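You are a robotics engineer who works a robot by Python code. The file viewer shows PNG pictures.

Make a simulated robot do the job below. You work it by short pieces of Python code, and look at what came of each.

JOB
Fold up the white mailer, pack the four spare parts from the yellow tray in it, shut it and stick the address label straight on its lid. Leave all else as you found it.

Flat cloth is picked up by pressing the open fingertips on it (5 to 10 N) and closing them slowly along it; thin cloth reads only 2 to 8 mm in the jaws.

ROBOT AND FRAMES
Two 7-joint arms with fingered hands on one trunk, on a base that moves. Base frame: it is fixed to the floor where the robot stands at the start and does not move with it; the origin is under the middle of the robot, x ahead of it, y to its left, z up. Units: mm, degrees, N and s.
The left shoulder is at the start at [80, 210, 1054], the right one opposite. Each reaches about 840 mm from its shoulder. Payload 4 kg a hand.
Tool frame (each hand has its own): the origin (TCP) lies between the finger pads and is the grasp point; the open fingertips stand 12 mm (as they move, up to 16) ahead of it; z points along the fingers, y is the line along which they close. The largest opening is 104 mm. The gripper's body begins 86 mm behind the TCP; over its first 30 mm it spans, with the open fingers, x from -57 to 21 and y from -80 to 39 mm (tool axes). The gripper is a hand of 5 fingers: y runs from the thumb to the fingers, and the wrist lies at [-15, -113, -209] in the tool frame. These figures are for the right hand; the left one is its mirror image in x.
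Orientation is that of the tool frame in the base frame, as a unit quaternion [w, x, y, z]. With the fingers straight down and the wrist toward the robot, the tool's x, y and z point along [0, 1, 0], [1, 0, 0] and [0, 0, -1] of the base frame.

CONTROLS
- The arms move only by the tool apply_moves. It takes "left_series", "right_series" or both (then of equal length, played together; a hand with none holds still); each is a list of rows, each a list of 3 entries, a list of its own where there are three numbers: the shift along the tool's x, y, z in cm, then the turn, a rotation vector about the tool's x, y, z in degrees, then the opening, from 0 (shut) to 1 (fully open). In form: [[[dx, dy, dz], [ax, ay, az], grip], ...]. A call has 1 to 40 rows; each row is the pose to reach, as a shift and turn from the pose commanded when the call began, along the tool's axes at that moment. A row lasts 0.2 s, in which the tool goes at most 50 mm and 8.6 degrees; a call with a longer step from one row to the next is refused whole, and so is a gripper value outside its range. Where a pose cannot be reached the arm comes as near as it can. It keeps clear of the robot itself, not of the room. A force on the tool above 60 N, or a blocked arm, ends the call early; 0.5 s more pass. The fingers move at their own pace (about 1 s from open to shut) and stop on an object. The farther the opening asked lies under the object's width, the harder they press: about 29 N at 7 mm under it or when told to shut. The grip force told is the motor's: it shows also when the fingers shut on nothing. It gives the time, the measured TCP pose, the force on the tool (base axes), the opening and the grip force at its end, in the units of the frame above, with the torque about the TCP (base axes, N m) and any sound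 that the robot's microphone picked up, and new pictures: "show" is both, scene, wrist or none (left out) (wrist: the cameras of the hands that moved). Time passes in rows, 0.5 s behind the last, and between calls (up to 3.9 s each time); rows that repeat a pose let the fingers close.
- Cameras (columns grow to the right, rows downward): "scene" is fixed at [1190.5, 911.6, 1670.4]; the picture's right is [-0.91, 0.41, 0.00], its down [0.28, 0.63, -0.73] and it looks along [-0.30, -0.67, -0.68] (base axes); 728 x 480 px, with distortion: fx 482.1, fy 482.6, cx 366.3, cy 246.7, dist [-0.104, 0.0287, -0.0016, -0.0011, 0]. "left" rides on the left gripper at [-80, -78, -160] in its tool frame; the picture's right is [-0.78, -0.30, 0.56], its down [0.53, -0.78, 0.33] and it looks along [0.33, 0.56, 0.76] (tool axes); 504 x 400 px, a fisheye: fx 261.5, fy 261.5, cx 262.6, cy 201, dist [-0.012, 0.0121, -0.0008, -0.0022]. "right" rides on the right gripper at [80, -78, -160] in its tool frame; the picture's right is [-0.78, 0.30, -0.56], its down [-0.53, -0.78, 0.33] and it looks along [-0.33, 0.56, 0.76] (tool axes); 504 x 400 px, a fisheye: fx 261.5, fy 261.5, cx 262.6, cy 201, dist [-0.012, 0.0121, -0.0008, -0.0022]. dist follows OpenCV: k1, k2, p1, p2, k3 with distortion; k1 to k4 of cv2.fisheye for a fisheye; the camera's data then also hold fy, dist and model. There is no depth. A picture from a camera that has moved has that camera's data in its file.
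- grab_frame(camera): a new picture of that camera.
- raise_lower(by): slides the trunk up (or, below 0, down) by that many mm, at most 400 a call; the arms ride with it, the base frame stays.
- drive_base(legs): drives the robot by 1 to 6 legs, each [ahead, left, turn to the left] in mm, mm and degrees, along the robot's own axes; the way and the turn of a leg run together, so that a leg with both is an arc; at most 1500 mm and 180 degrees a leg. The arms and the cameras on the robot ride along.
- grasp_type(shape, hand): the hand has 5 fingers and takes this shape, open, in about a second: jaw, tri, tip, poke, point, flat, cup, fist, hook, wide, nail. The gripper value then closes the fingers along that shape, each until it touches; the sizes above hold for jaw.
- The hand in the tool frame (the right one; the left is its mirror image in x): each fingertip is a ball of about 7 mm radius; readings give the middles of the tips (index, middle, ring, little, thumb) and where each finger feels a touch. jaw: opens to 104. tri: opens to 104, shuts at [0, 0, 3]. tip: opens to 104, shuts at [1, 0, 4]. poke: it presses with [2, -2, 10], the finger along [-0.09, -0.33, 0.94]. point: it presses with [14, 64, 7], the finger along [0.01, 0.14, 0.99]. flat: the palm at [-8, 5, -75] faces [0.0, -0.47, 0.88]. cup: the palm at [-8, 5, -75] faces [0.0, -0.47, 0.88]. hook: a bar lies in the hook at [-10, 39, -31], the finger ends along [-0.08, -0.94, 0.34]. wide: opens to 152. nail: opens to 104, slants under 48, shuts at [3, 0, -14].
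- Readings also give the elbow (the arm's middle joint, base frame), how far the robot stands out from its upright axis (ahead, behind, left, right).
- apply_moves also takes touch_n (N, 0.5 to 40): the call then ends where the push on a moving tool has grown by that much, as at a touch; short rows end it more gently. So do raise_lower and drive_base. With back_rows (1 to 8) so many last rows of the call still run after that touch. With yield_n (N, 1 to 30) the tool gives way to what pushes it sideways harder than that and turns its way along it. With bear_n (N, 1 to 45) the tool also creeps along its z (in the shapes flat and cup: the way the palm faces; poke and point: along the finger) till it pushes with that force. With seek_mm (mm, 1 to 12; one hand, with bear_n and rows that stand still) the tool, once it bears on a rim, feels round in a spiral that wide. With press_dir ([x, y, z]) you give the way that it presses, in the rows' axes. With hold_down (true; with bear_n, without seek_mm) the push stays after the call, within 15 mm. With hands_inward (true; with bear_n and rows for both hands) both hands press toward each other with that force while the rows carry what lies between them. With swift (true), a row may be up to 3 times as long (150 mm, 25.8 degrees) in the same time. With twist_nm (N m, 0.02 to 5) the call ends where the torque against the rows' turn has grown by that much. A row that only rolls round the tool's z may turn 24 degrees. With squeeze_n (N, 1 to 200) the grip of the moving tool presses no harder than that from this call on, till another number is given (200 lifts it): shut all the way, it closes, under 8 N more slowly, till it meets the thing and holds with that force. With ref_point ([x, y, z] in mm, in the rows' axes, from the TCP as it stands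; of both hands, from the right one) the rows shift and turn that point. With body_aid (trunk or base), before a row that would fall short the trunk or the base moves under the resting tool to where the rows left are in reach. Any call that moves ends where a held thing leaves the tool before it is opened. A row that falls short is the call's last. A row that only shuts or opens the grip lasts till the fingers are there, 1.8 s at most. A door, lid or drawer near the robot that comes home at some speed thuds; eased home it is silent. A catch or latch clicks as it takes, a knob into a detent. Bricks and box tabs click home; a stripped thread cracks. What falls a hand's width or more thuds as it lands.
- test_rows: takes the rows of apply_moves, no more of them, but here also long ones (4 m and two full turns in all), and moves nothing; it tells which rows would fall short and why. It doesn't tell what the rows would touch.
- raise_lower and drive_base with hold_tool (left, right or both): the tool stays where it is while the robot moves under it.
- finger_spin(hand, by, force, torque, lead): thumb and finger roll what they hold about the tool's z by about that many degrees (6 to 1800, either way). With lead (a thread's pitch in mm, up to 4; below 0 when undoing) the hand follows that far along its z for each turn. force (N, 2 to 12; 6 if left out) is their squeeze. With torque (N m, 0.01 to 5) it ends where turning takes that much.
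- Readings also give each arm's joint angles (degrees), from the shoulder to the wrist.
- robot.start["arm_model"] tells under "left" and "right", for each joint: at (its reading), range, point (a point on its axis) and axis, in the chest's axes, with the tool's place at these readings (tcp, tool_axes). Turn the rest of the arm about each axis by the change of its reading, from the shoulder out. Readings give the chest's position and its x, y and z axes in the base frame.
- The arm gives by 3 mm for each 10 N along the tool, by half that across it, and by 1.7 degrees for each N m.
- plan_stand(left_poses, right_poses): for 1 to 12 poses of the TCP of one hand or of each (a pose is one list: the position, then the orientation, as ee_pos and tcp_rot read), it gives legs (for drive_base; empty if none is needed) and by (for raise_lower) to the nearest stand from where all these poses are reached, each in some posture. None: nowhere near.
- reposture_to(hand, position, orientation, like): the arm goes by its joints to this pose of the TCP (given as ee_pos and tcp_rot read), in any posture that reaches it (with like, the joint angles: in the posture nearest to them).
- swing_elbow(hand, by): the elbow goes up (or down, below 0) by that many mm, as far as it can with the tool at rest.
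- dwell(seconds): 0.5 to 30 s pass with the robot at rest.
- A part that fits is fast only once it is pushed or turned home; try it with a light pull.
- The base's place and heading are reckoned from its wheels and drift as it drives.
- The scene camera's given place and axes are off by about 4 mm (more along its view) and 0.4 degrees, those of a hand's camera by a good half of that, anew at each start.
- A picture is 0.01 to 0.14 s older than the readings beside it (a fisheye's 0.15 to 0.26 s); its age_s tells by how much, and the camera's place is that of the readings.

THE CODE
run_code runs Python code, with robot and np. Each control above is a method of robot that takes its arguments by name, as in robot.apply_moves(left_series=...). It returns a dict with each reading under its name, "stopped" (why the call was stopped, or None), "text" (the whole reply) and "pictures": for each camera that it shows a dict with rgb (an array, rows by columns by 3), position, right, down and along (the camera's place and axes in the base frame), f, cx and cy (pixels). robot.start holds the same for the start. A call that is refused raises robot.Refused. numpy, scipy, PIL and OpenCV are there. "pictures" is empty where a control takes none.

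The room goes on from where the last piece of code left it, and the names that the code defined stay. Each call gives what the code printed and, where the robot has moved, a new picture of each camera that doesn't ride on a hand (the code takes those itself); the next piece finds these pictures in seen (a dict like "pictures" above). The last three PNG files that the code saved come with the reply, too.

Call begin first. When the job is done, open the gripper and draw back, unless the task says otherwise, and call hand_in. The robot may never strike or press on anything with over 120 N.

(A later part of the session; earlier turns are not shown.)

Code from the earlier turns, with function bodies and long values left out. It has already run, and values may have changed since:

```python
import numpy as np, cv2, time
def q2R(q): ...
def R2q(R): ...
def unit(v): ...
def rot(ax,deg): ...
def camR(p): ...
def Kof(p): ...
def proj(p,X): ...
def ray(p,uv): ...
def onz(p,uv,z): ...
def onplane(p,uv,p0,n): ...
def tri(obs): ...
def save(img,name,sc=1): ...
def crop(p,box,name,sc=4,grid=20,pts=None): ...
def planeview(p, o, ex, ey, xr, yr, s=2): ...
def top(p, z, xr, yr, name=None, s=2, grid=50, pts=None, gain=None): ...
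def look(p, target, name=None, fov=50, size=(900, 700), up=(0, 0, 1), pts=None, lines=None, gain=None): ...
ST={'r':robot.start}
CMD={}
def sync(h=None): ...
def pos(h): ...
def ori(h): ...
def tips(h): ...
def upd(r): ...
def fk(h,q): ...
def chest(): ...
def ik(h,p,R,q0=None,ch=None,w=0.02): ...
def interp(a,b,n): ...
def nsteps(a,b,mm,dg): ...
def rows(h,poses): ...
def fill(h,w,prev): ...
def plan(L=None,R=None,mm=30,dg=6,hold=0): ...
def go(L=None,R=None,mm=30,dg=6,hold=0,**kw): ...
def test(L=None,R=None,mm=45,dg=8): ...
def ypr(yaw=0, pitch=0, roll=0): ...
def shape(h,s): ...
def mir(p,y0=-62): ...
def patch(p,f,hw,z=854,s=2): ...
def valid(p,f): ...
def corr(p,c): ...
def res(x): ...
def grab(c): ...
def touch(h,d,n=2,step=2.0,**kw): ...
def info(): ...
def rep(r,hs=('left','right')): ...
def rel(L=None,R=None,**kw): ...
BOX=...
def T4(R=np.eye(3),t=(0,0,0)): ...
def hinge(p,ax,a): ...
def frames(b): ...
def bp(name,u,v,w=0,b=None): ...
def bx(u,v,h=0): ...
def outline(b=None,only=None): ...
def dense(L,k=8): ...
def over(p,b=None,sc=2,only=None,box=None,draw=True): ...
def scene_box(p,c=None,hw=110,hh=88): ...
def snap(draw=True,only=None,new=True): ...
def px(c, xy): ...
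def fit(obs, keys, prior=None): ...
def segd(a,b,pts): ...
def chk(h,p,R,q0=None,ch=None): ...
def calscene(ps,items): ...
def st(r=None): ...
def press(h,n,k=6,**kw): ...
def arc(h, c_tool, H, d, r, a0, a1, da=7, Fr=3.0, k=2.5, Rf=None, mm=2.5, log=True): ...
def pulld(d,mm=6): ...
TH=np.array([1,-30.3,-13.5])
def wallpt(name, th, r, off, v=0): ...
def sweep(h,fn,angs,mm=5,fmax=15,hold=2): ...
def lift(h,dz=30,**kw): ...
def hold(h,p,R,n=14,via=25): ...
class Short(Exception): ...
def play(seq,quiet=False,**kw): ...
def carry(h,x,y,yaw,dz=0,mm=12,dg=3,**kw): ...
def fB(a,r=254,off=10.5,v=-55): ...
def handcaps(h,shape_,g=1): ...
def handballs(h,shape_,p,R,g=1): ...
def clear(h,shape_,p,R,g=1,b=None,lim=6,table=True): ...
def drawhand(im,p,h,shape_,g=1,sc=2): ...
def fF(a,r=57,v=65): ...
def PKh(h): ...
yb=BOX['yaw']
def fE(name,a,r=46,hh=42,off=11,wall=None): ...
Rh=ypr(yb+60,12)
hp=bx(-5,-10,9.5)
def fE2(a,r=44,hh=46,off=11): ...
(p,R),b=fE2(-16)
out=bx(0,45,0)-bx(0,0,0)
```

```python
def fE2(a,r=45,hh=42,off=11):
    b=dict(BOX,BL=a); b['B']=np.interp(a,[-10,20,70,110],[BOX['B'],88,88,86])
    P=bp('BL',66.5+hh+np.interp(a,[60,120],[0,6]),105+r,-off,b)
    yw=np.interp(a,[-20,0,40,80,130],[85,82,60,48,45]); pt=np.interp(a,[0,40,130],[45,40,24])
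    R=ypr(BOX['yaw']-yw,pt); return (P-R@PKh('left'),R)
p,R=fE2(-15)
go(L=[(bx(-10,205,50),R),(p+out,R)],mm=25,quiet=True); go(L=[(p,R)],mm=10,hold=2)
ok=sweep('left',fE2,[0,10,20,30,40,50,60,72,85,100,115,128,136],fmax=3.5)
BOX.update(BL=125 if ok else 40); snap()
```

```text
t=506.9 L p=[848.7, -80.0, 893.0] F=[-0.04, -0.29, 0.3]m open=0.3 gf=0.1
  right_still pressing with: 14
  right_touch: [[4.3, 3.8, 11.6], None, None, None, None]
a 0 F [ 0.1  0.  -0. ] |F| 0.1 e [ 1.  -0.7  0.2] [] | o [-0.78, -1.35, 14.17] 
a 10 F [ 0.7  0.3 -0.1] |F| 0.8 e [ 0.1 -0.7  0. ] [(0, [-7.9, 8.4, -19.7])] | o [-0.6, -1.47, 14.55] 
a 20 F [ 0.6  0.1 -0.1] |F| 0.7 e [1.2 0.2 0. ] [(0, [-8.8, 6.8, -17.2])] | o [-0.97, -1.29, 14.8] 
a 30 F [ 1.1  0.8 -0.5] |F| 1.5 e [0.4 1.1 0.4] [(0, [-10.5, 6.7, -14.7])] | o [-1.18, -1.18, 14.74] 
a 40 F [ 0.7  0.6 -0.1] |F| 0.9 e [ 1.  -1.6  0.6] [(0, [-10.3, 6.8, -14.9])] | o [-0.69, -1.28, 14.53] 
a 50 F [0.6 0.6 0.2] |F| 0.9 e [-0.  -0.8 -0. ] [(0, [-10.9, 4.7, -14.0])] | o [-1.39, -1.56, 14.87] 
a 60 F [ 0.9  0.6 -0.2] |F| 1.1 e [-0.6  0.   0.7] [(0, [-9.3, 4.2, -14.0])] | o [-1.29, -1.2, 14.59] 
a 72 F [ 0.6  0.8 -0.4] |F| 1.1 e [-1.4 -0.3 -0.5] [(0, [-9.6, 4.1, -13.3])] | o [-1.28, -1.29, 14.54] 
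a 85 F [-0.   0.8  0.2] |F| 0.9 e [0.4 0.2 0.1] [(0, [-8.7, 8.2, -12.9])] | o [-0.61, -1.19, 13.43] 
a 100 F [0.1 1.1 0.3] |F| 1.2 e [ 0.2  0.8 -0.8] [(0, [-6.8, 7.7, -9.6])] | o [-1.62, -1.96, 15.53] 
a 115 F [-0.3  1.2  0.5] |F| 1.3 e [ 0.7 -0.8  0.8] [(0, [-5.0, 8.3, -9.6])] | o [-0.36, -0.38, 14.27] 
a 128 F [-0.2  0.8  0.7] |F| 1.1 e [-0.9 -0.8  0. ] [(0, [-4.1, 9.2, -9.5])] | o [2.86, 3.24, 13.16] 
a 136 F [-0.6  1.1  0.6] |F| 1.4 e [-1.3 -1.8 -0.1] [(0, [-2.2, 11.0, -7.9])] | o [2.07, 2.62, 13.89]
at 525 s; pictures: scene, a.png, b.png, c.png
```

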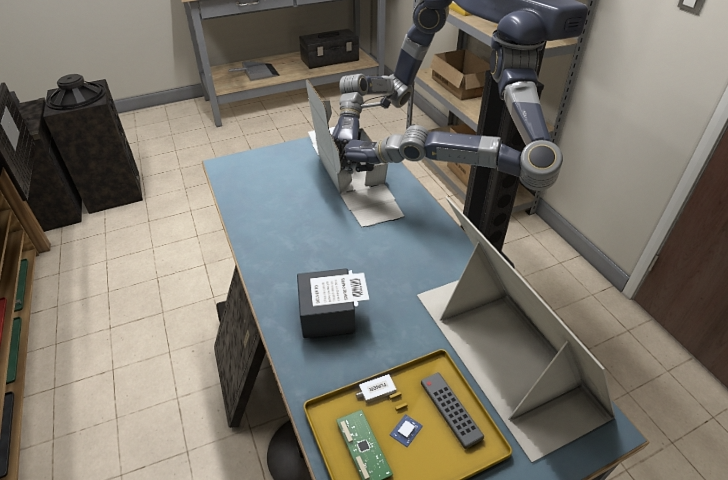

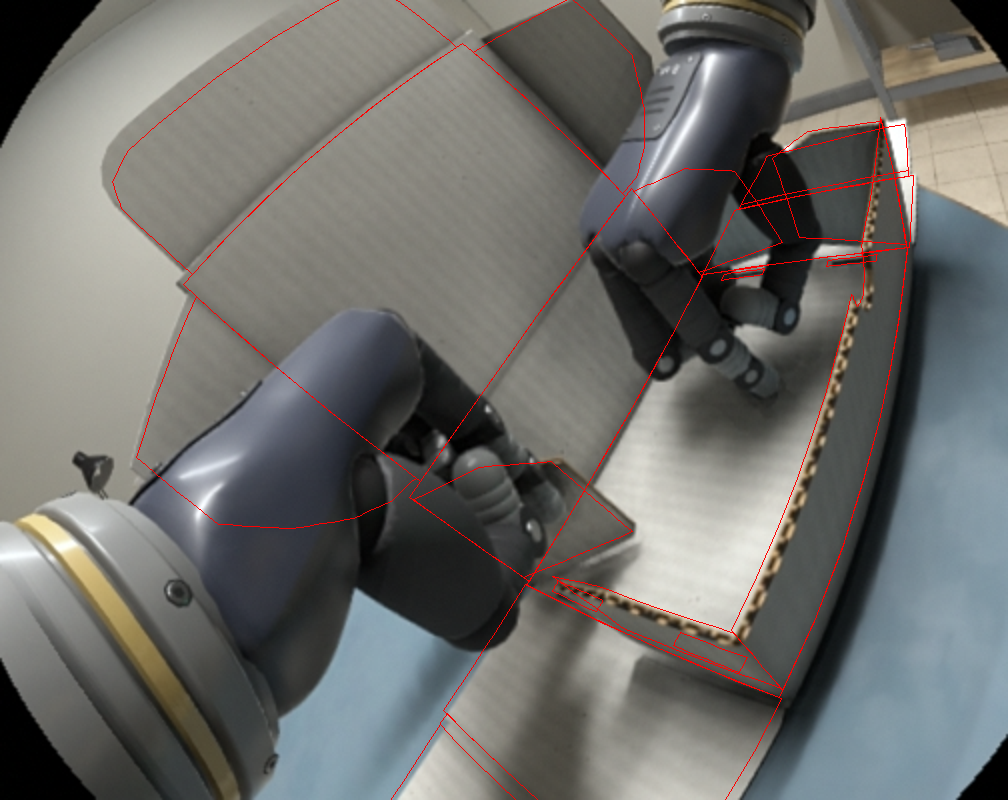

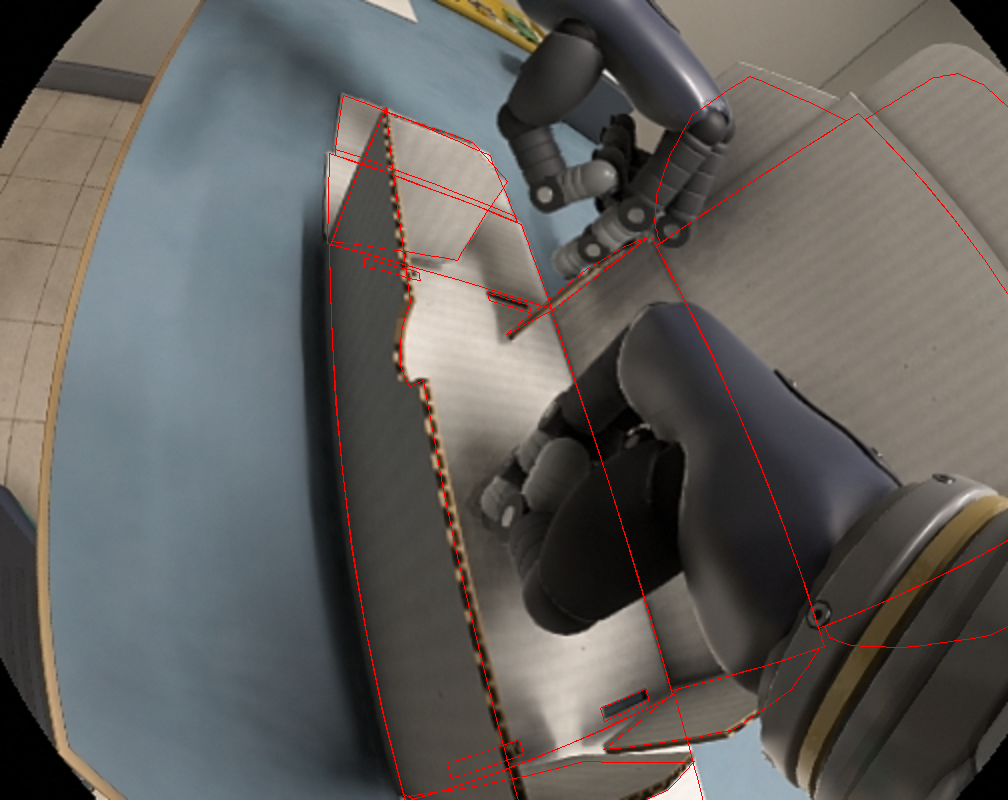

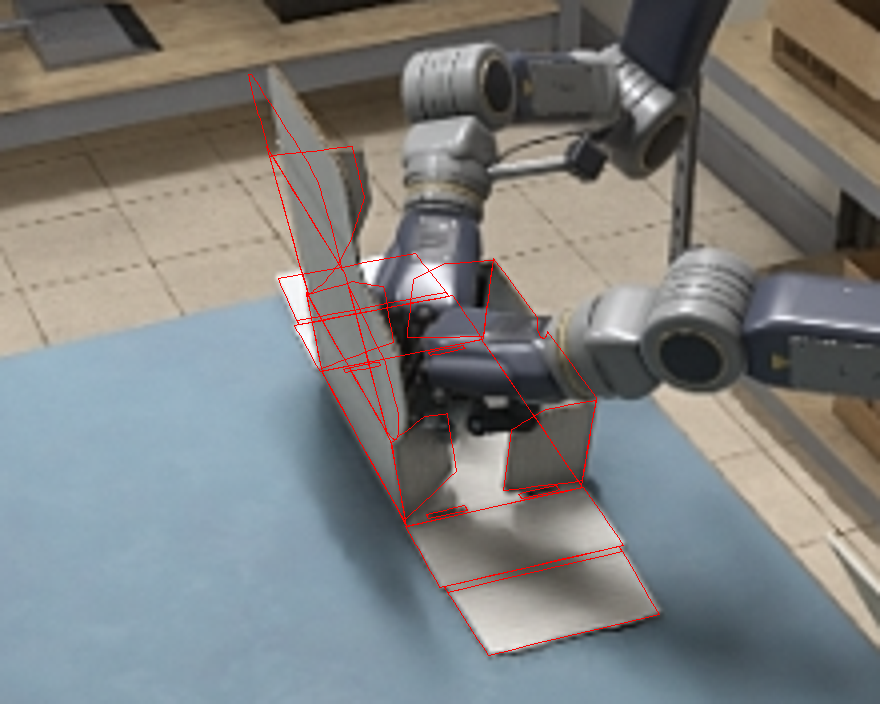

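```python
go(L=[fE2(115),fE2(95),fE2(75),(bx(10,190,70),),(bx(-20,200,130),ypr(-60,15))],mm=12,quiet=True)
lift('right',20); go(R=[(bx(-10,-15,110),),(bx(-20,-80,140),ypr(35,12))],mm=20,quiet=True)
r=upd(robot.drive_base(legs=[[-100,0,0]])); sync(); print(r['robot x, y, heading'])
go(L=[(bx(-40,130,140),ypr(-55,10),1)],R=[(bx(-60,-90,140),ypr(20,8),1)],hold=2,quiet=True)
shape('right','jaw'); shape('left','nail')
BOX.update(BL=88); snap(); info()
```

```text
[185.5, -244.9, -0.1]
!! short left [-38.3  33.9  -3.6] [-2.4 -0.3  2.4]
!! short right [-40.4   4.5  -5.6] [ -2.5   1.8 -10.9]
t=536.1 L p=[673.9, -59.2, 989.1] F=[-0.6, 0.0, -0.2] open=0.3 gf=0.0
R p=[640.3, -307.2, 987.1] F=[0.2, 0.4, 0.1] open=0.1 gf=0.0
  right hand out of reach, approached as far as the arm can: row 2 (row 2: joint 5, 7 at its end (1 is at the shoulder); short by 11.0 mm and 4.0 degrees)
left elbow [356.0, 253.6, 1172.1] q [69.4, 84.5, -92.0, 101.2, 111.0, -45.9, -36.8] tips [[671.2, -60.0, 985.2], [662.2, -52.3, 1029.1]]
right elbow [370.8, -452.9, 916.6] q [-2.6, 23.1, -11.0, 122.3, -163.5, 97.7, 173.0] tips [[640.5, -304.4, 984.3], [627.5, -306.8, 1027.1]]
Traceback (most recent call last):
  File "code65", line 5, in <module>
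    go(L=[(bx(-40,130,140),ypr(-55,10),1)],R=[(bx(-60,-90,140),ypr(20,8),1)],hold=2,quiet=True)
    ~~^^^^^^^^^^^^^^^^^^^^^^^^^^^^^^^^^^^^^^^^^^^^^^^^^^^^^^^^^^^^^^^^^^^^^^^^^^^^^^^^^^^^^^^^^
  File "code39", line 23, in play
    rep(r); info(); raise Short(str(r.get('stopped')))
                    ^^^^^^^^^^^^^^^^^^^^^^^^^^^^^^^^^^
Short: None
at 536 s; pictures: scene
```

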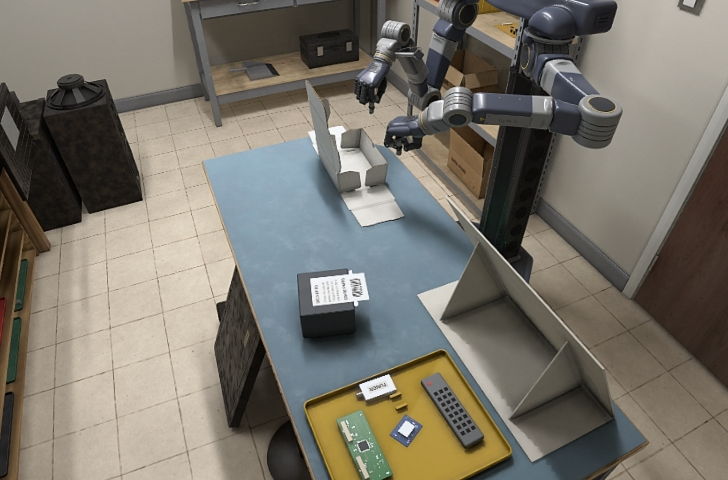

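```python
r=upd(robot.raise_lower(by=200)); sync()
tp=np.array([600,-450,1230.]); R=ypr(20,12)
q,e1,e2,J=ik('right',tp,R,q0=[55,75,-95,110,35,-70,55]); print(q,e1,e2,J[3])
r=upd(robot.reposture_to(hand='right',position=[float(x) for x in tp],orientation=R2q(R),like=[float(x) for x in q])); sync(); rep(r); info()
r=upd(robot.raise_lower(by=-190)); sync(); print(r['chest position'])
go(L=[(bx(-40,130,140),ypr(-55,10),1)],R=[(bx(-60,-90,140),ypr(20,8),1)],hold=2,quiet=True)
shape('right','jaw'); shape('left','nail')
BOX.update(BL=88); snap(); info()
```

```text
[ 84.1  76.8 -80.3 133.5  63.4 -62.6  30.5] 0.00860889236530864 0.004631033304085811 [ 281.8 -744.1 1327.2]
t=545.2 L p=[674.8, -58.5, 1188.4] F=[0.3, 0.0, -0.2] open=0.3 gf=0.1
R p=[601.4, -451.1, 1230.0] F=[-0.8, 0.0, -0.3] open=0.1 gf=0.1
left elbow [354.9, 255.0, 1376.1] q [69.4, 84.7, -92.4, 101.2, 111.4, -45.4, -37.2] tips [[672.1, -59.3, 1184.5], [663.1, -51.6, 1228.4]]
right elbow [278.6, -738.4, 1316.4] q [84.1, 74.1, -79.7, 133.7, 62.5, -64.5, 29.2] tips [[602.2, -448.3, 1227.2], [587.8, -448.7, 1269.7]]
[192.1, -243.1, 1210.7]
left elbow [410.6, 232.7, 1199.5] q [58.2, 86.9, -94.5, 94.7, 107.1, -41.9, -28.4] tips [[741.9, -136.3, 998.2], [682.2, -48.6, 979.1]]
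right elbow [471.4, -655.1, 1122.0] q [41.4, 71.9, -85.0, 114.1, 40.2, -72.8, 52.3] tips [[732.7, -284.1, 997.8], [626.0, -329.6, 983.7]]
at 552 s; pictures: scene, a.png, b.png, c.png
```

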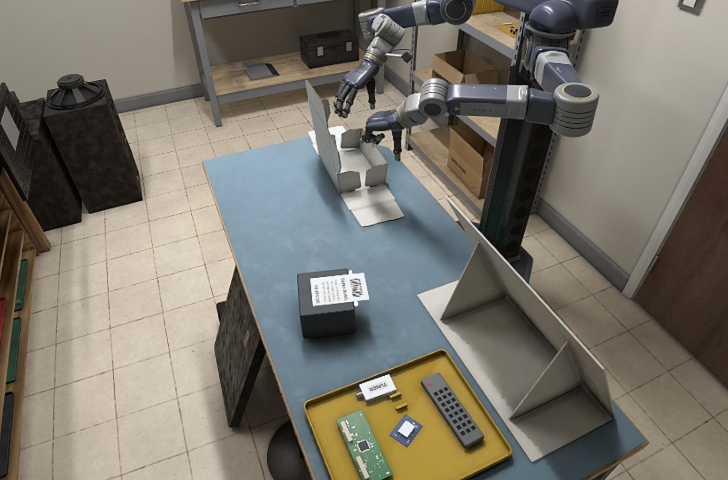

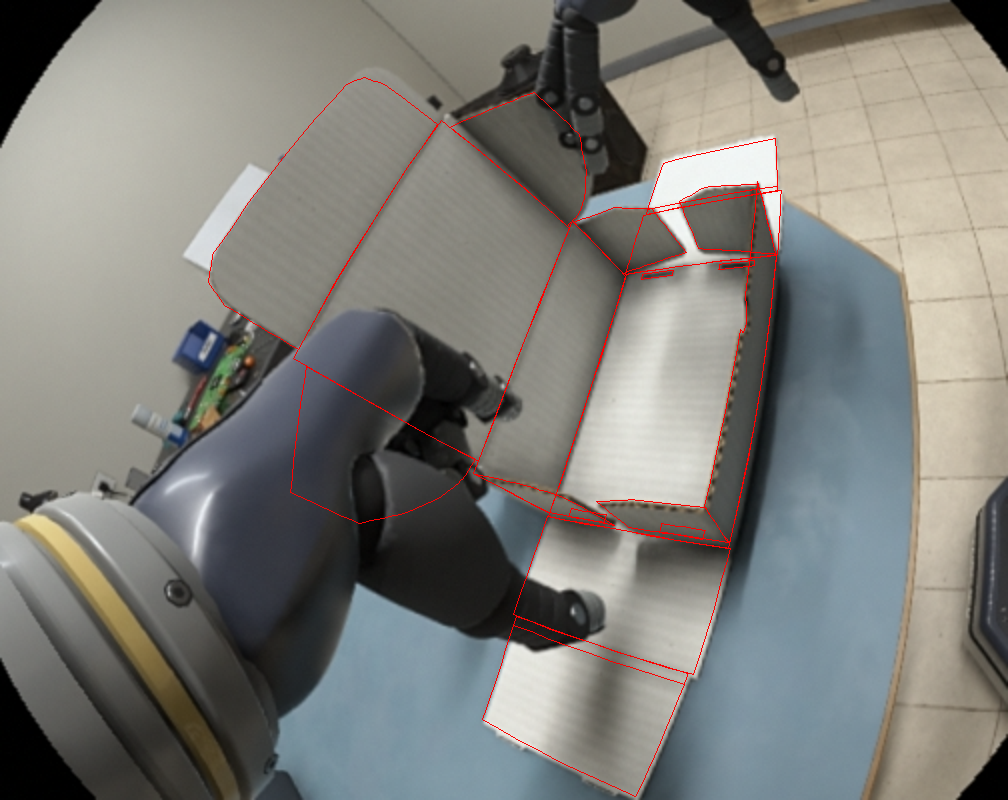

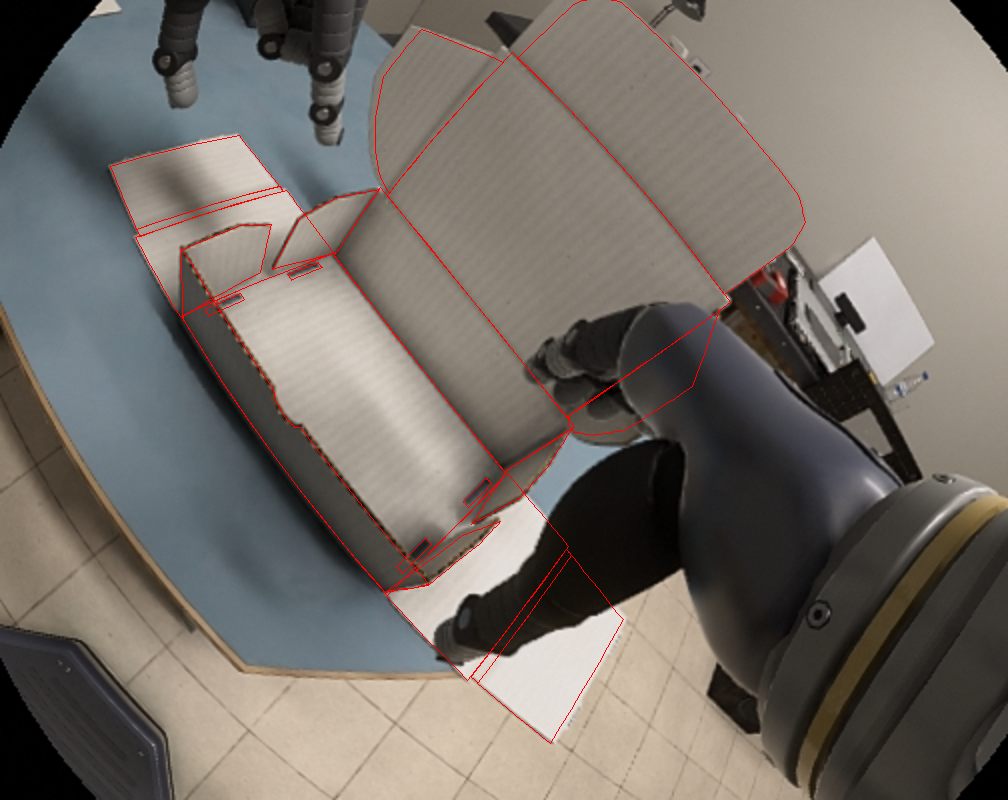

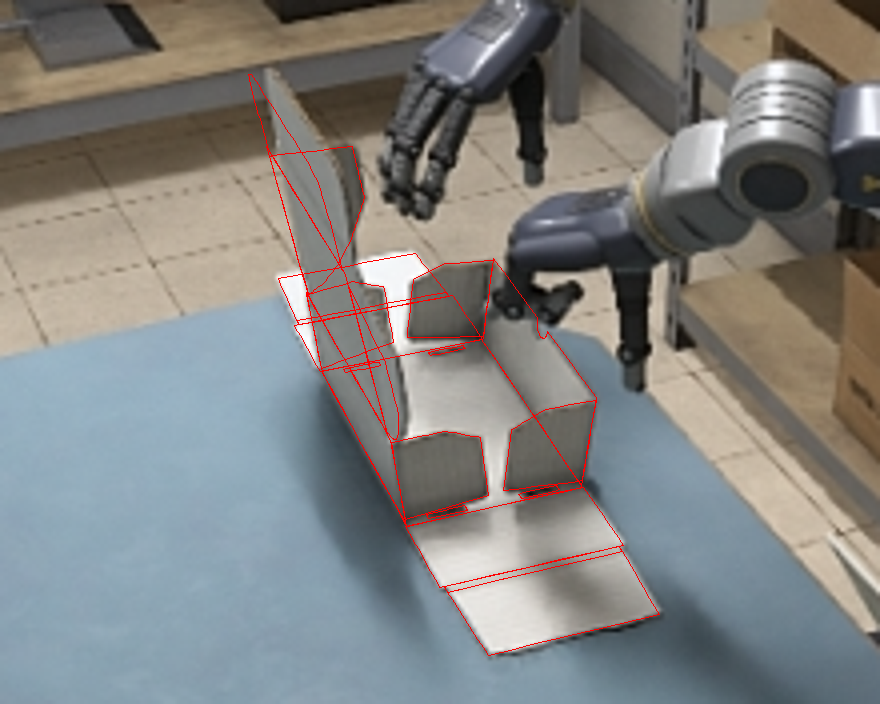

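```python
g0=bp('F',-66.5-50,-38,-1.3); R=ypr(BOX['yaw'],6)
go(L=[([540,40,990],ypr(-60,15),.45)],R=[(g0+[0,0,65],R,.35)],quiet=True)
go(R=[(g0,)],mm=15,hold=1,quiet=True)
go(R=[(None,None,0)],hold=4,squeeze_n=24)
carry('right',685,-240,27,dz=.5); info()
snap()
```

```text
t=560.7 R p=[668.0, -257.9, 902.6] F=[0.14, 0.0, 0.12]m open=0.0 gf=23.7
  right_touch: [[1.8, 0.8, 3.0], [-12.4, -0.6, 3.7], [-27.0, -2.7, 0.3], None, [0.4, -2.8, 2.1]]
t=563.6 R p=[633.8, -307.6, 901.7] F=[-0.12, 0.0, 0.53]m open=0.0 gf=24.1
  right_touch: [[10.4, 2.1, 3.8], [-8.6, -2.2, 3.0], [-26.1, -5.6, -0.9], None, [1.4, -3.4, 3.4]]
left elbow [178.1, 244.8, 1145.6] q [104.7, 76.2, -92.4, 111.5, 121.2, -64.2, -63.2] tips [[551.6, 17.8, 1011.9], [521.4, 69.9, 995.6]]
right elbow [449.7, -672.5, 1118.3] q [47.2, 69.9, -106.1, 116.0, 29.4, -58.1, 58.1] tips [[634.0, -296.2, 898.9], [625.2, -308.3, 898.4]]
at 564 s; pictures: scene, a.png, b.png, c.png
```

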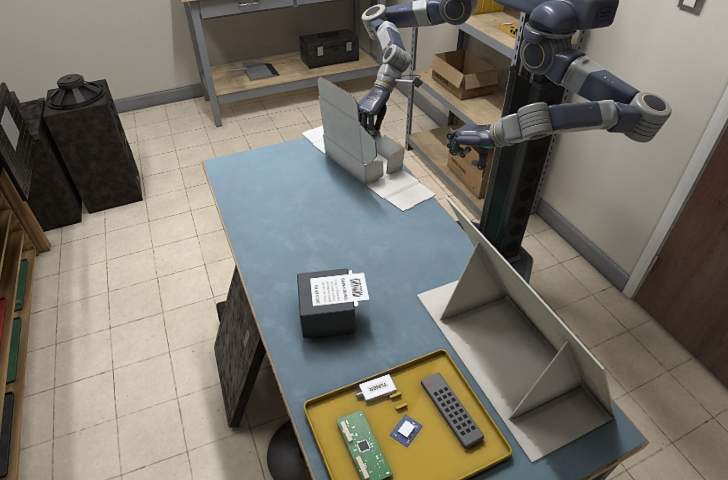

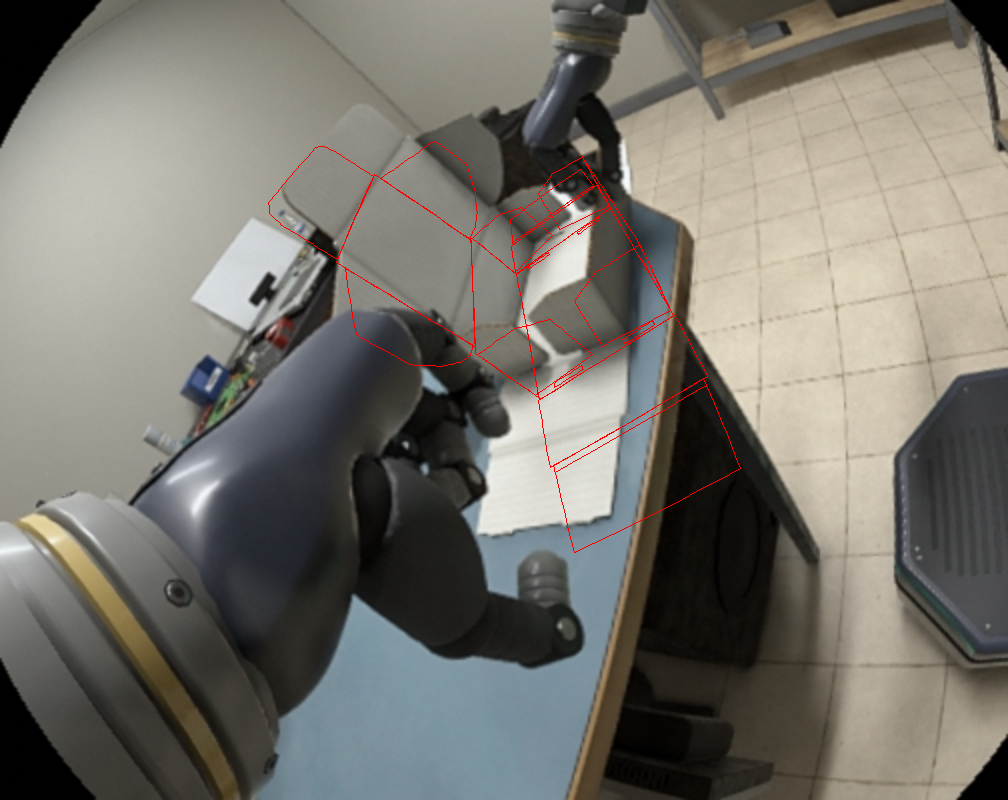

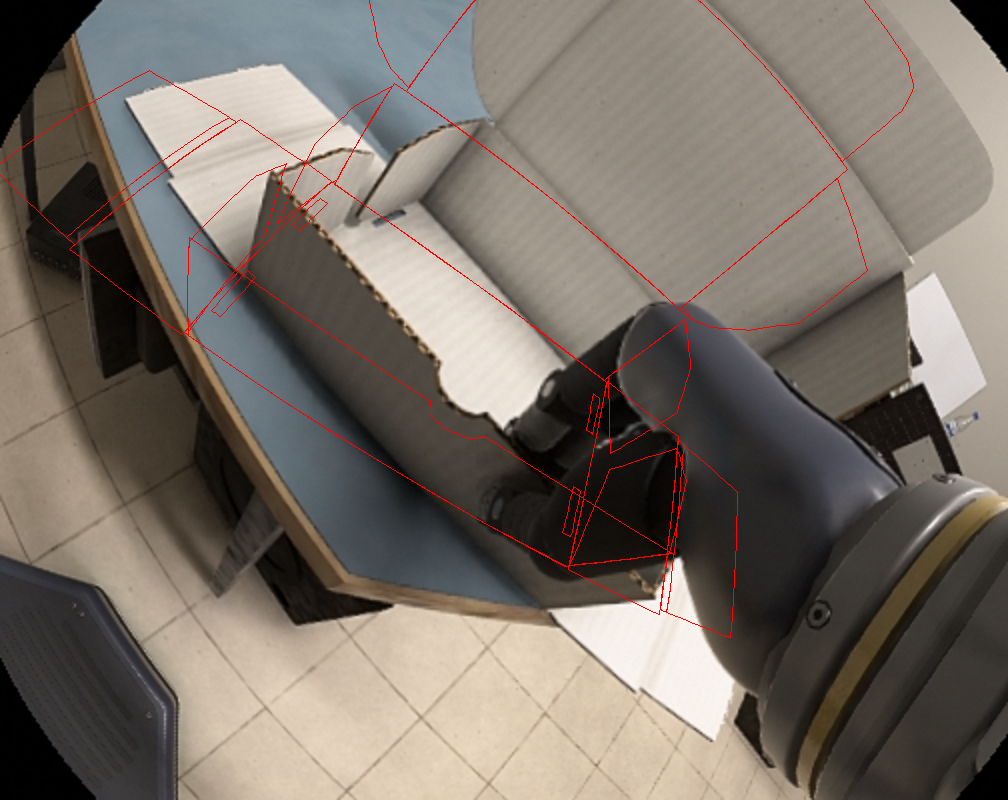

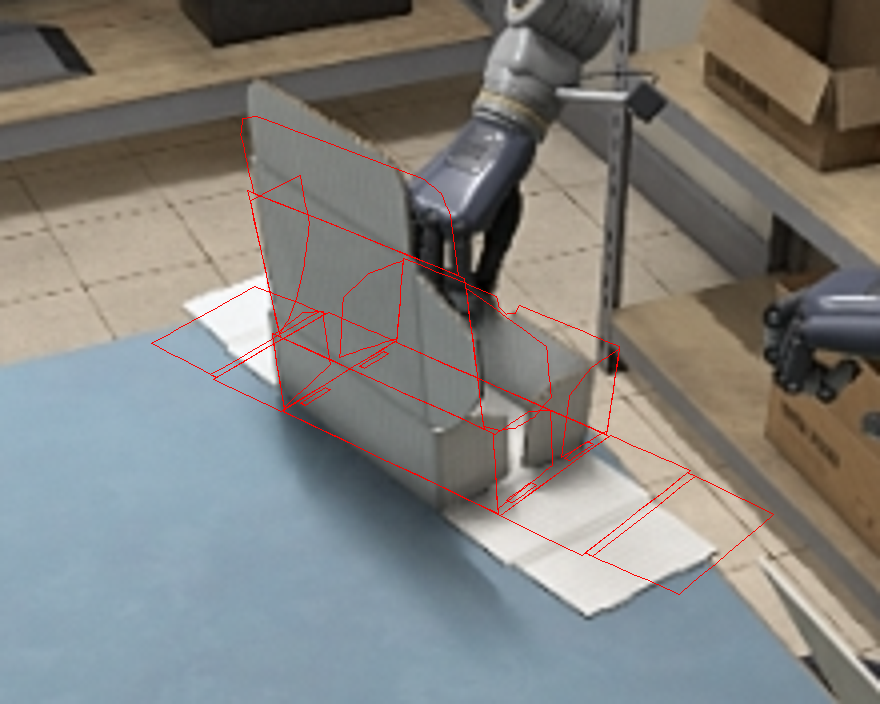

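```python
BOX.update(yaw=8,x=695,y=-260)
fit([('IL',-60.5,258.5,px('left',(612,515))),('IL',60.5,258.5,px('left',(478,534))),('IL',-60.5,258.5,px('right',(125,99))),('IL',60.5,258.5,px('right',(279,65))),('base',35,101.7,px('right',(389,218))),('IR',-60.5,-258.5,px('right',(713,740)))],['x','y','yaw'])
carry('right',682,-238,28,dz=.5); info()
snap()
```

```text
{'x': 697.9, 'y': -256.0, 'yaw': 8.9} res [0.6 0.3 1.  0.8 0.3 2.1]
t=565.5 R p=[637.8, -306.8, 903.3] F=[0.44, -0.28, 0.1]m open=0.0 gf=23.8
  right_touch: [[7.7, 2.4, 4.2], [-9.8, -2.5, 3.8], [-24.4, -6.4, -1.8], None, [-2.3, -2.5, 2.8]]
left elbow [176.4, 242.3, 1144.7] q [104.8, 75.9, -92.8, 111.4, 120.9, -64.0, -63.5] tips [[551.6, 17.7, 1012.0], [521.4, 69.8, 995.7]]
right elbow [453.5, -685.6, 1177.2] q [48.3, 81.2, -110.8, 110.2, 50.0, -35.3, 35.1] tips [[637.7, -298.3, 900.2], [631.9, -312.7, 899.7]]
at 566 s; pictures: scene, a.png, b.png, c.png
```

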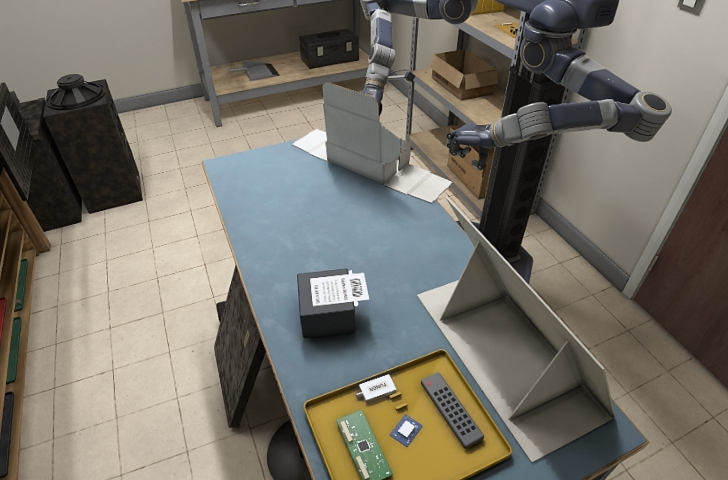

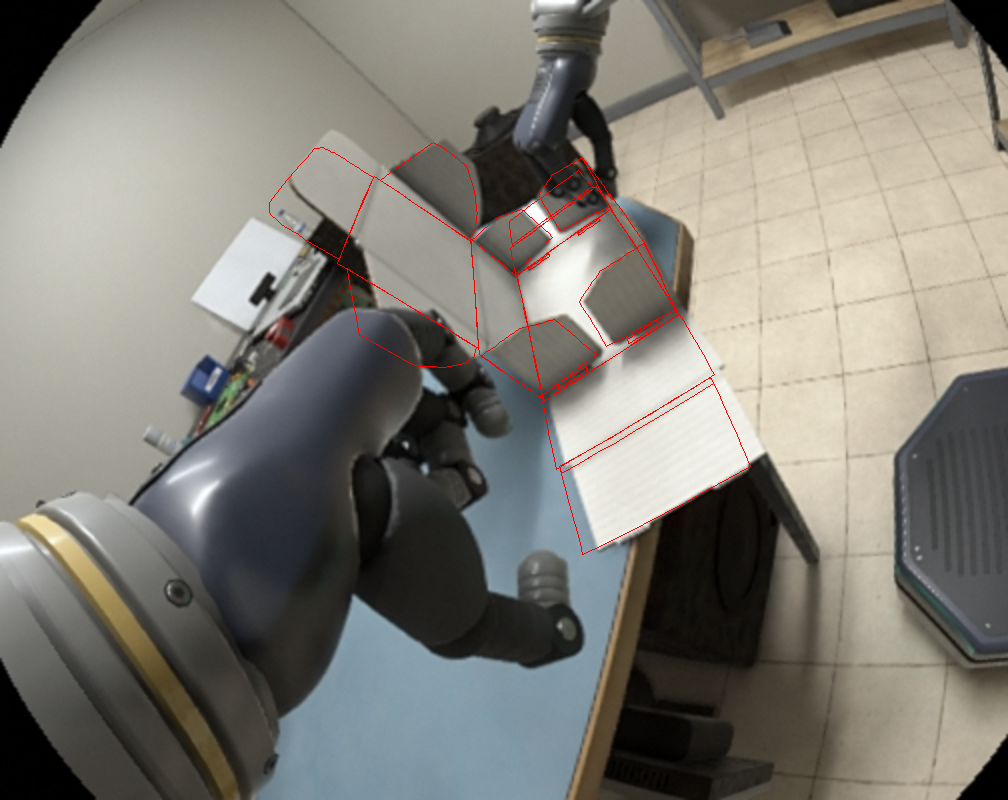

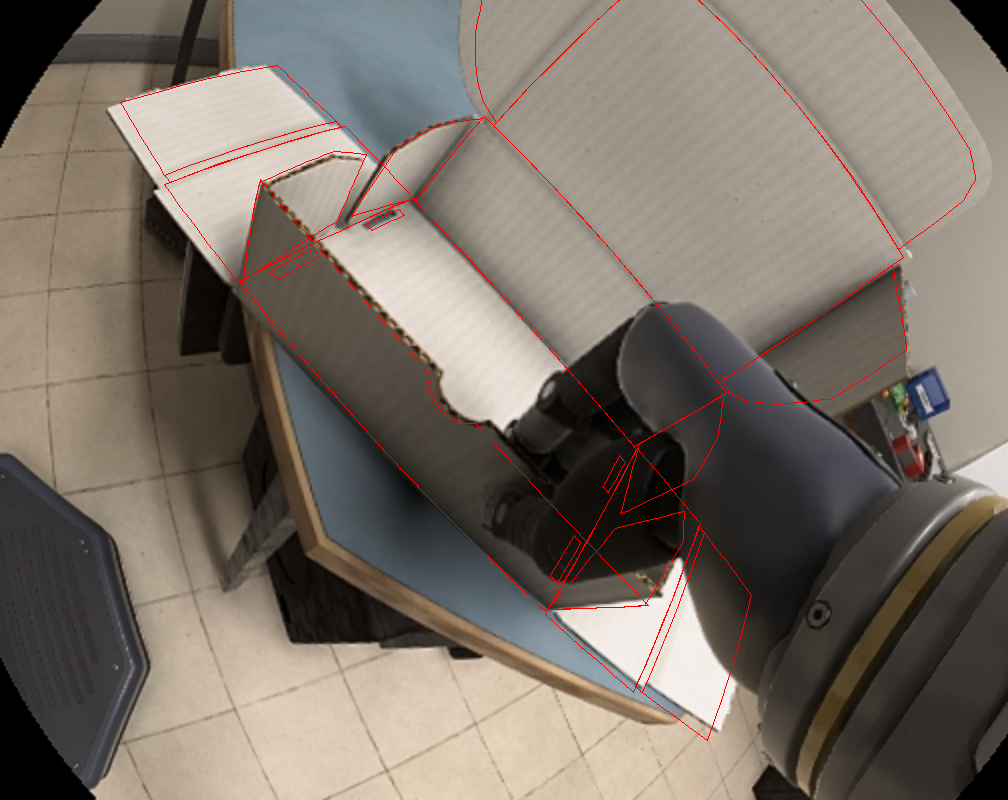

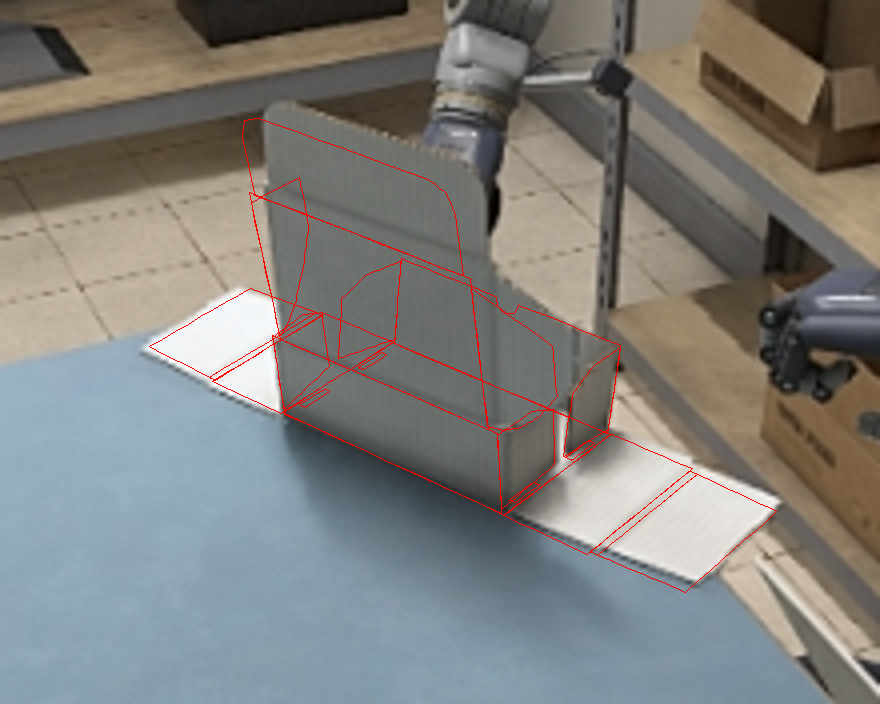

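```python
go(R=[(None,None,.4)],hold=4,quiet=True); lift('right',75)
go(R=[(bx(-50,-70,150),ypr(60,10),1)],hold=1,quiet=True); shape('right','poke')
BOX.update(yaw=29.5,x=681,y=-240,LID=0); snap()
```

```text
at 573 s; pictures: scene, a.png, b.png, c.png
```

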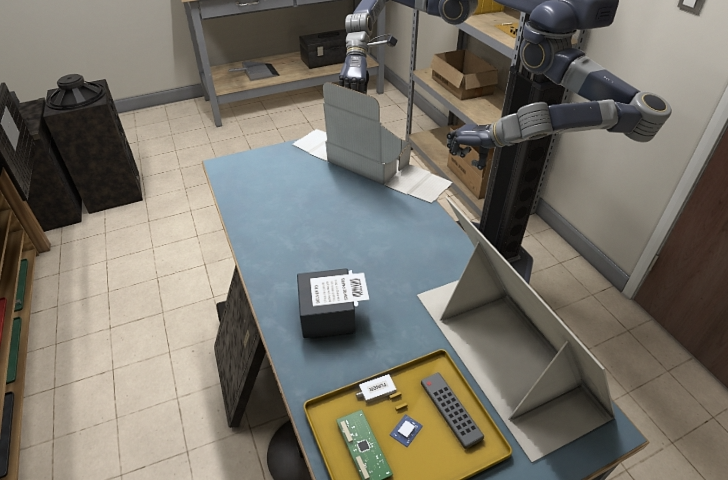

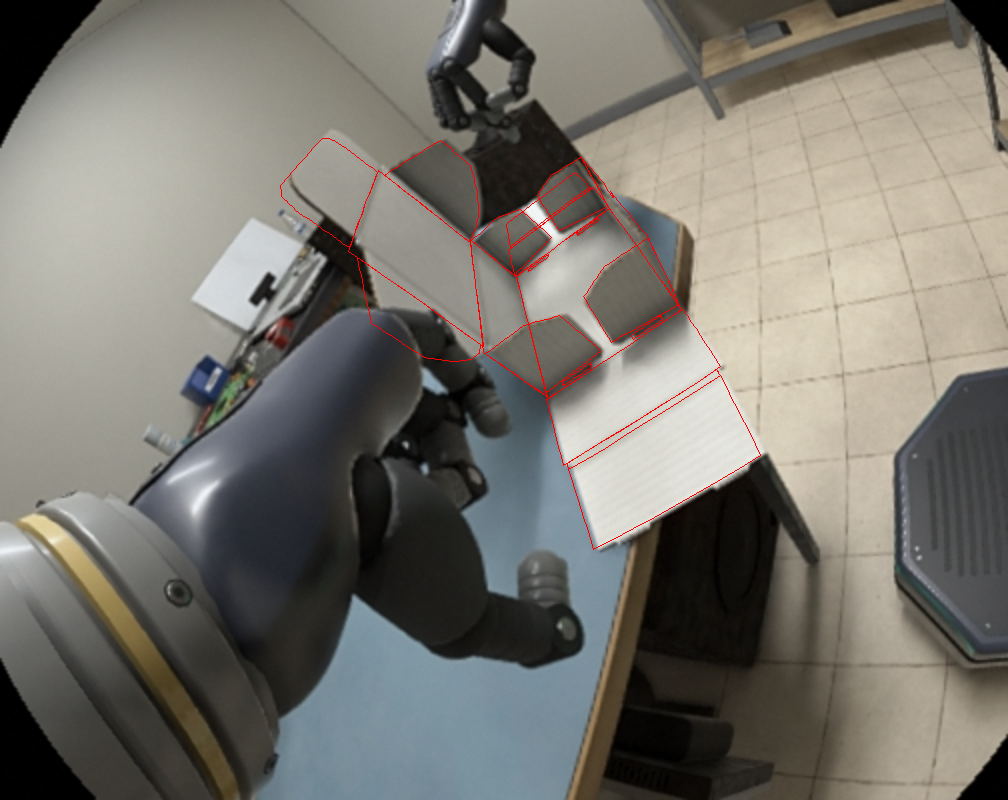

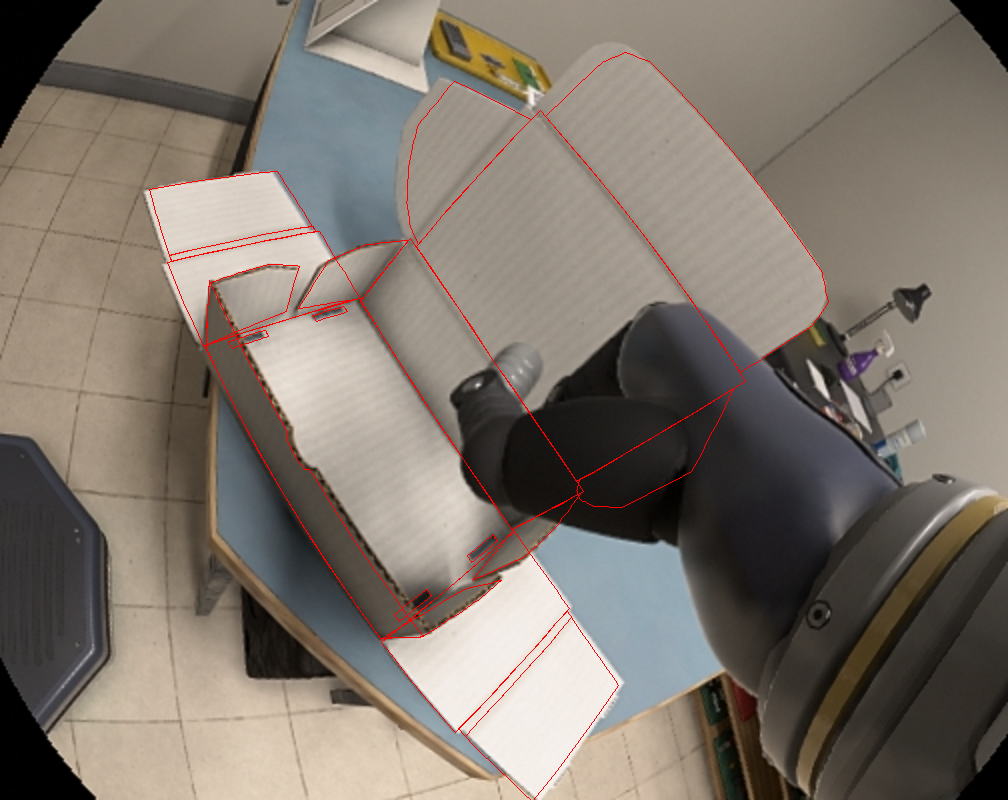

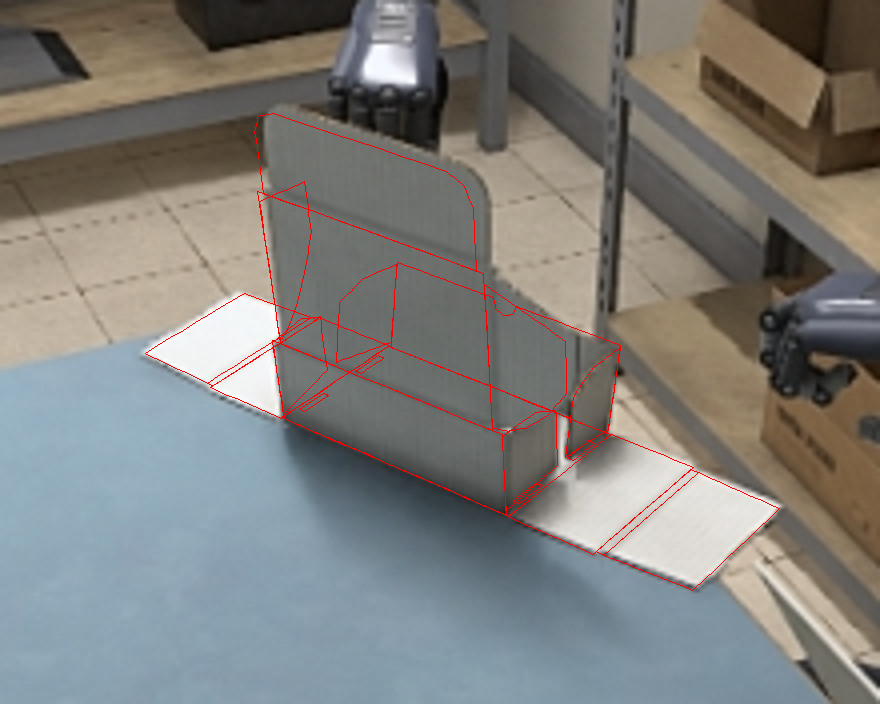

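```python
print(ST['r']['right_fingertips'])
def poke(h):
    for i in range(4):
        shape(h,'tip'); go(**{h[0].upper():[(None,None,1)]},hold=2,quiet=True); shape(h,'poke'); go(**{h[0].upper():[(None,None,1)]},hold=3,quiet=True)
        t=np.array(ST['r'][h+'_fingertips'])*([-1,1,1] if h=='left' else 1)
        if np.linalg.norm(t[0]-[2.5,0,3.3])<4 and np.linalg.norm(t[4]-[6,-3,-40.5])<5: return
        print('retry',t[[0,4]])
    raise Short('poke shape')
poke('right')
BOX.update(B=85,LID=1.5)
yb=BOX['yaw']
def side(s_,th,ph=0): return dict(BOX,**{'S'+s_:th,'P'+s_:ph/2,'I'+s_:ph/2})
def fS(a,s_='L',u=-25,ph=0,off=10.5,r=57):
    sv=1 if s_=='L' else -1
    R=ypr(BOX['yaw']-sv*90,np.interp(a+ph,[0,40,90,140],[24,22,12,5]))
    return (bp('I'+s_,u,sv*(187.5+r),-off,side(s_,a,ph))-R@(TH*[-sv,1,1]),R)
Rh=ypr(yb+58,8); hp=bx(-2,-45,9.5); print('hold',clear('right','poke',hp,Rh,lim=12)); chk('right',hp,Rh)
q=None
for a,ph in[(0,0),(30,0),(60,0),(90,0),(90,30)]:
    print(a,ph,fS(a,ph=ph)[0],clear('left','nail',*fS(a,ph=ph),b=side('L',a,ph),lim=10)); q=chk('left',*fS(a,ph=ph),q0=q)
```

```text
[[1.8, 4.3, 4.2], [-9.4, -2.4, -42.4], [-24.5, -6.9, -50.1], [-38.0, -8.4, -55.3], [10.2, -1.0, -37.2]]
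retry [[  4.2  -6.2   0.2]
 [ 13.6   1.7 -35.1]]
hold i2-base:-2 i2-table:0 wrist-WR:4 palm-WR:6 t0-FR:11
right q [ 33.  68. -94.  69. 112. -54. -66.] err 0.0 0.0 elbow [ 492. -622. 1104.] wrist [ 710. -422. 1054.] board gap 669
0 0 [556.  -67.9 842.2] t2-IL:0 t1-IL:2 i2-IL:6 i2-PL:6 m1-IL:8 i2-SL:9 m2-IL:9
left q [ 103.   52. -119.  104.  106.  -44.  -78.] err 0.0 0.0 elbow [ 196.  200. 1039.] wrist [476. 104. 987.] board gap 209
30 0 [562.5 -79.3 911.2] t2-IL:-0
left q [  97.   61. -111.  114.  103.  -43.  -60.] err 0.0 0.0 elbow [ 218.  228. 1074.] wrist [ 485.   89. 1061.] board gap 241
60 0 [ 585.2 -119.4  962.6] t2-IL:-0
left q [  80.   69. -101.  119.   92.  -41.  -31.] err 0.0 0.0 elbow [ 299.  249. 1112.] wrist [ 513.   38. 1127.] board gap 279
90 0 [ 618.  -177.4  982.8] t2-IL:-0
left q [ 58.  76. -93. 114.  80. -44.  -6.] err 0.0 0.0 elbow [ 406.  225. 1143.] wrist [ 555.  -35. 1164.] board gap 263
90 30 [ 633.2 -204.3  977.8] t2-IL:-0
left q [ 48.  78. -92. 109.  77. -47.   1.] err 0.0 0.0 elbow [ 452.  199. 1155.] wrist [ 577.  -74. 1170.] board gap 245
at 582 s; pictures: scene
```

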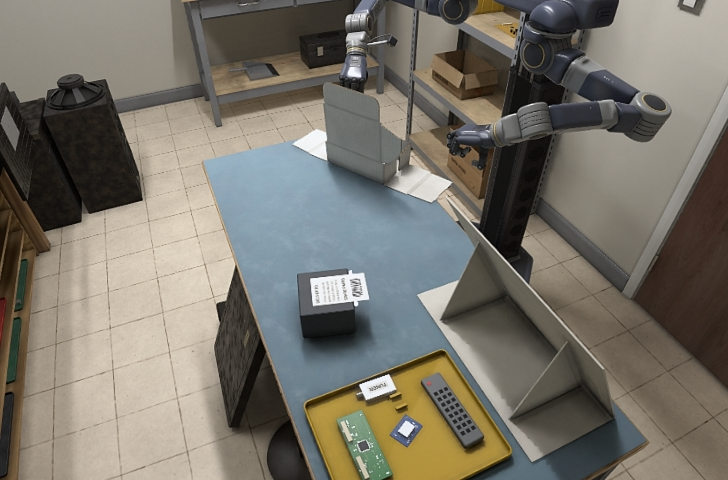

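```python
Rh=ypr(yb+50,7); hp=bx(-5,-42,9.5); print('hold',clear('right','poke',hp,Rh,lim=12))
go(R=[(hp+[0,0,110]+(bx(-25,0,0)-bx(0,0,0)),Rh),(hp+[0,0,40],)],mm=20,quiet=True)
hold('right',hp,Rh,14)
p0,R=fS(0,u=-10,off=14); dv=bx(0,1,0)-bx(0,0,0)
go(L=[(p0+dv*32+[0,0,60],R,.45),(p0+dv*32,)],mm=20,hold=1); go(L=[(p0,)],mm=8,quiet=True)
ok=sweep('left',lambda a:fS(a,u=-10),[5,14,24,36,48,60,72,82],fmax=4,mm=8)
BOX.update(SL=76,PL=5,IL=5); snap()
```

```text
hold i2-base:-2 i2-table:0
t=586.9 R p=[699.6, -277.3, 863.0] F=[0.27, 0.22, 12.91]m open=0.4 gf=0.1
  right_still pressing with: 14
  right_touch: [[5.2, 2.6, 11.8], None, None, None, None]
t=589.3 L p=[552.7, -32.5, 839.2] F=[-0.8, -0.2, 0.6] open=46.8 gf=0.0
  right_still pressing with: 14
  right_touch: [[4.6, 4.0, 11.3], None, None, None, None]
a 5 F [-0.4  0.1 -0.2] |F| 0.4 e [-0.5 -0.2 -0.4] [] | o [0.2, -0.27, 13.04] 
a 14 F [-0.4 -0.3 -0.6] |F| 0.8 e [ 0.2 -0.5 -0.7] [(4, [0.1, -25.6, -19.9])] | o [-0.71, -1.49, 14.64] 
a 24 F [ 0.3  0.2 -0.8] |F| 0.9 e [-0.5  0.7 -0.5] [(4, [-1.7, -26.2, -18.7])] | o [-1.04, -1.22, 13.29] 
a 36 F [-0.8  0.3 -0.8] |F| 1.1 e [ 0.9  0.9 -0.5] [(4, [-0.7, -25.4, -17.3])] | o [-0.89, -1.98, 13.57] 
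a 48 F [-0.2  0.4 -0.3] |F| 0.6 e [ 0.5  1.2 -1.1] [(4, [-0.5, -24.3, -15.6])] | o [0.21, -0.11, 13.31] 
a 60 F [-0.3  0.8 -0.6] |F| 1.0 e [ 0.5  1.8 -1. ] [(4, [-0.9, -24.6, -15.5])] | o [2.42, 3.97, 12.32] 
a 72 F [-0.4  0.4 -0.2] |F| 0.6 e [-0.8  1.2 -1.4] [(4, [-0.7, -25.0, -14.5])] | o [1.63, 3.08, 14.21] 
a 82 F [-0.7  0.6  0.2] |F| 0.9 e [ 0.3 -0.3 -0.1] [(4, [-1.1, -23.7, -12.7])] | o [1.84, 4.27, 14.79]
at 604 s; pictures: scene, a.png, b.png, c.png
```

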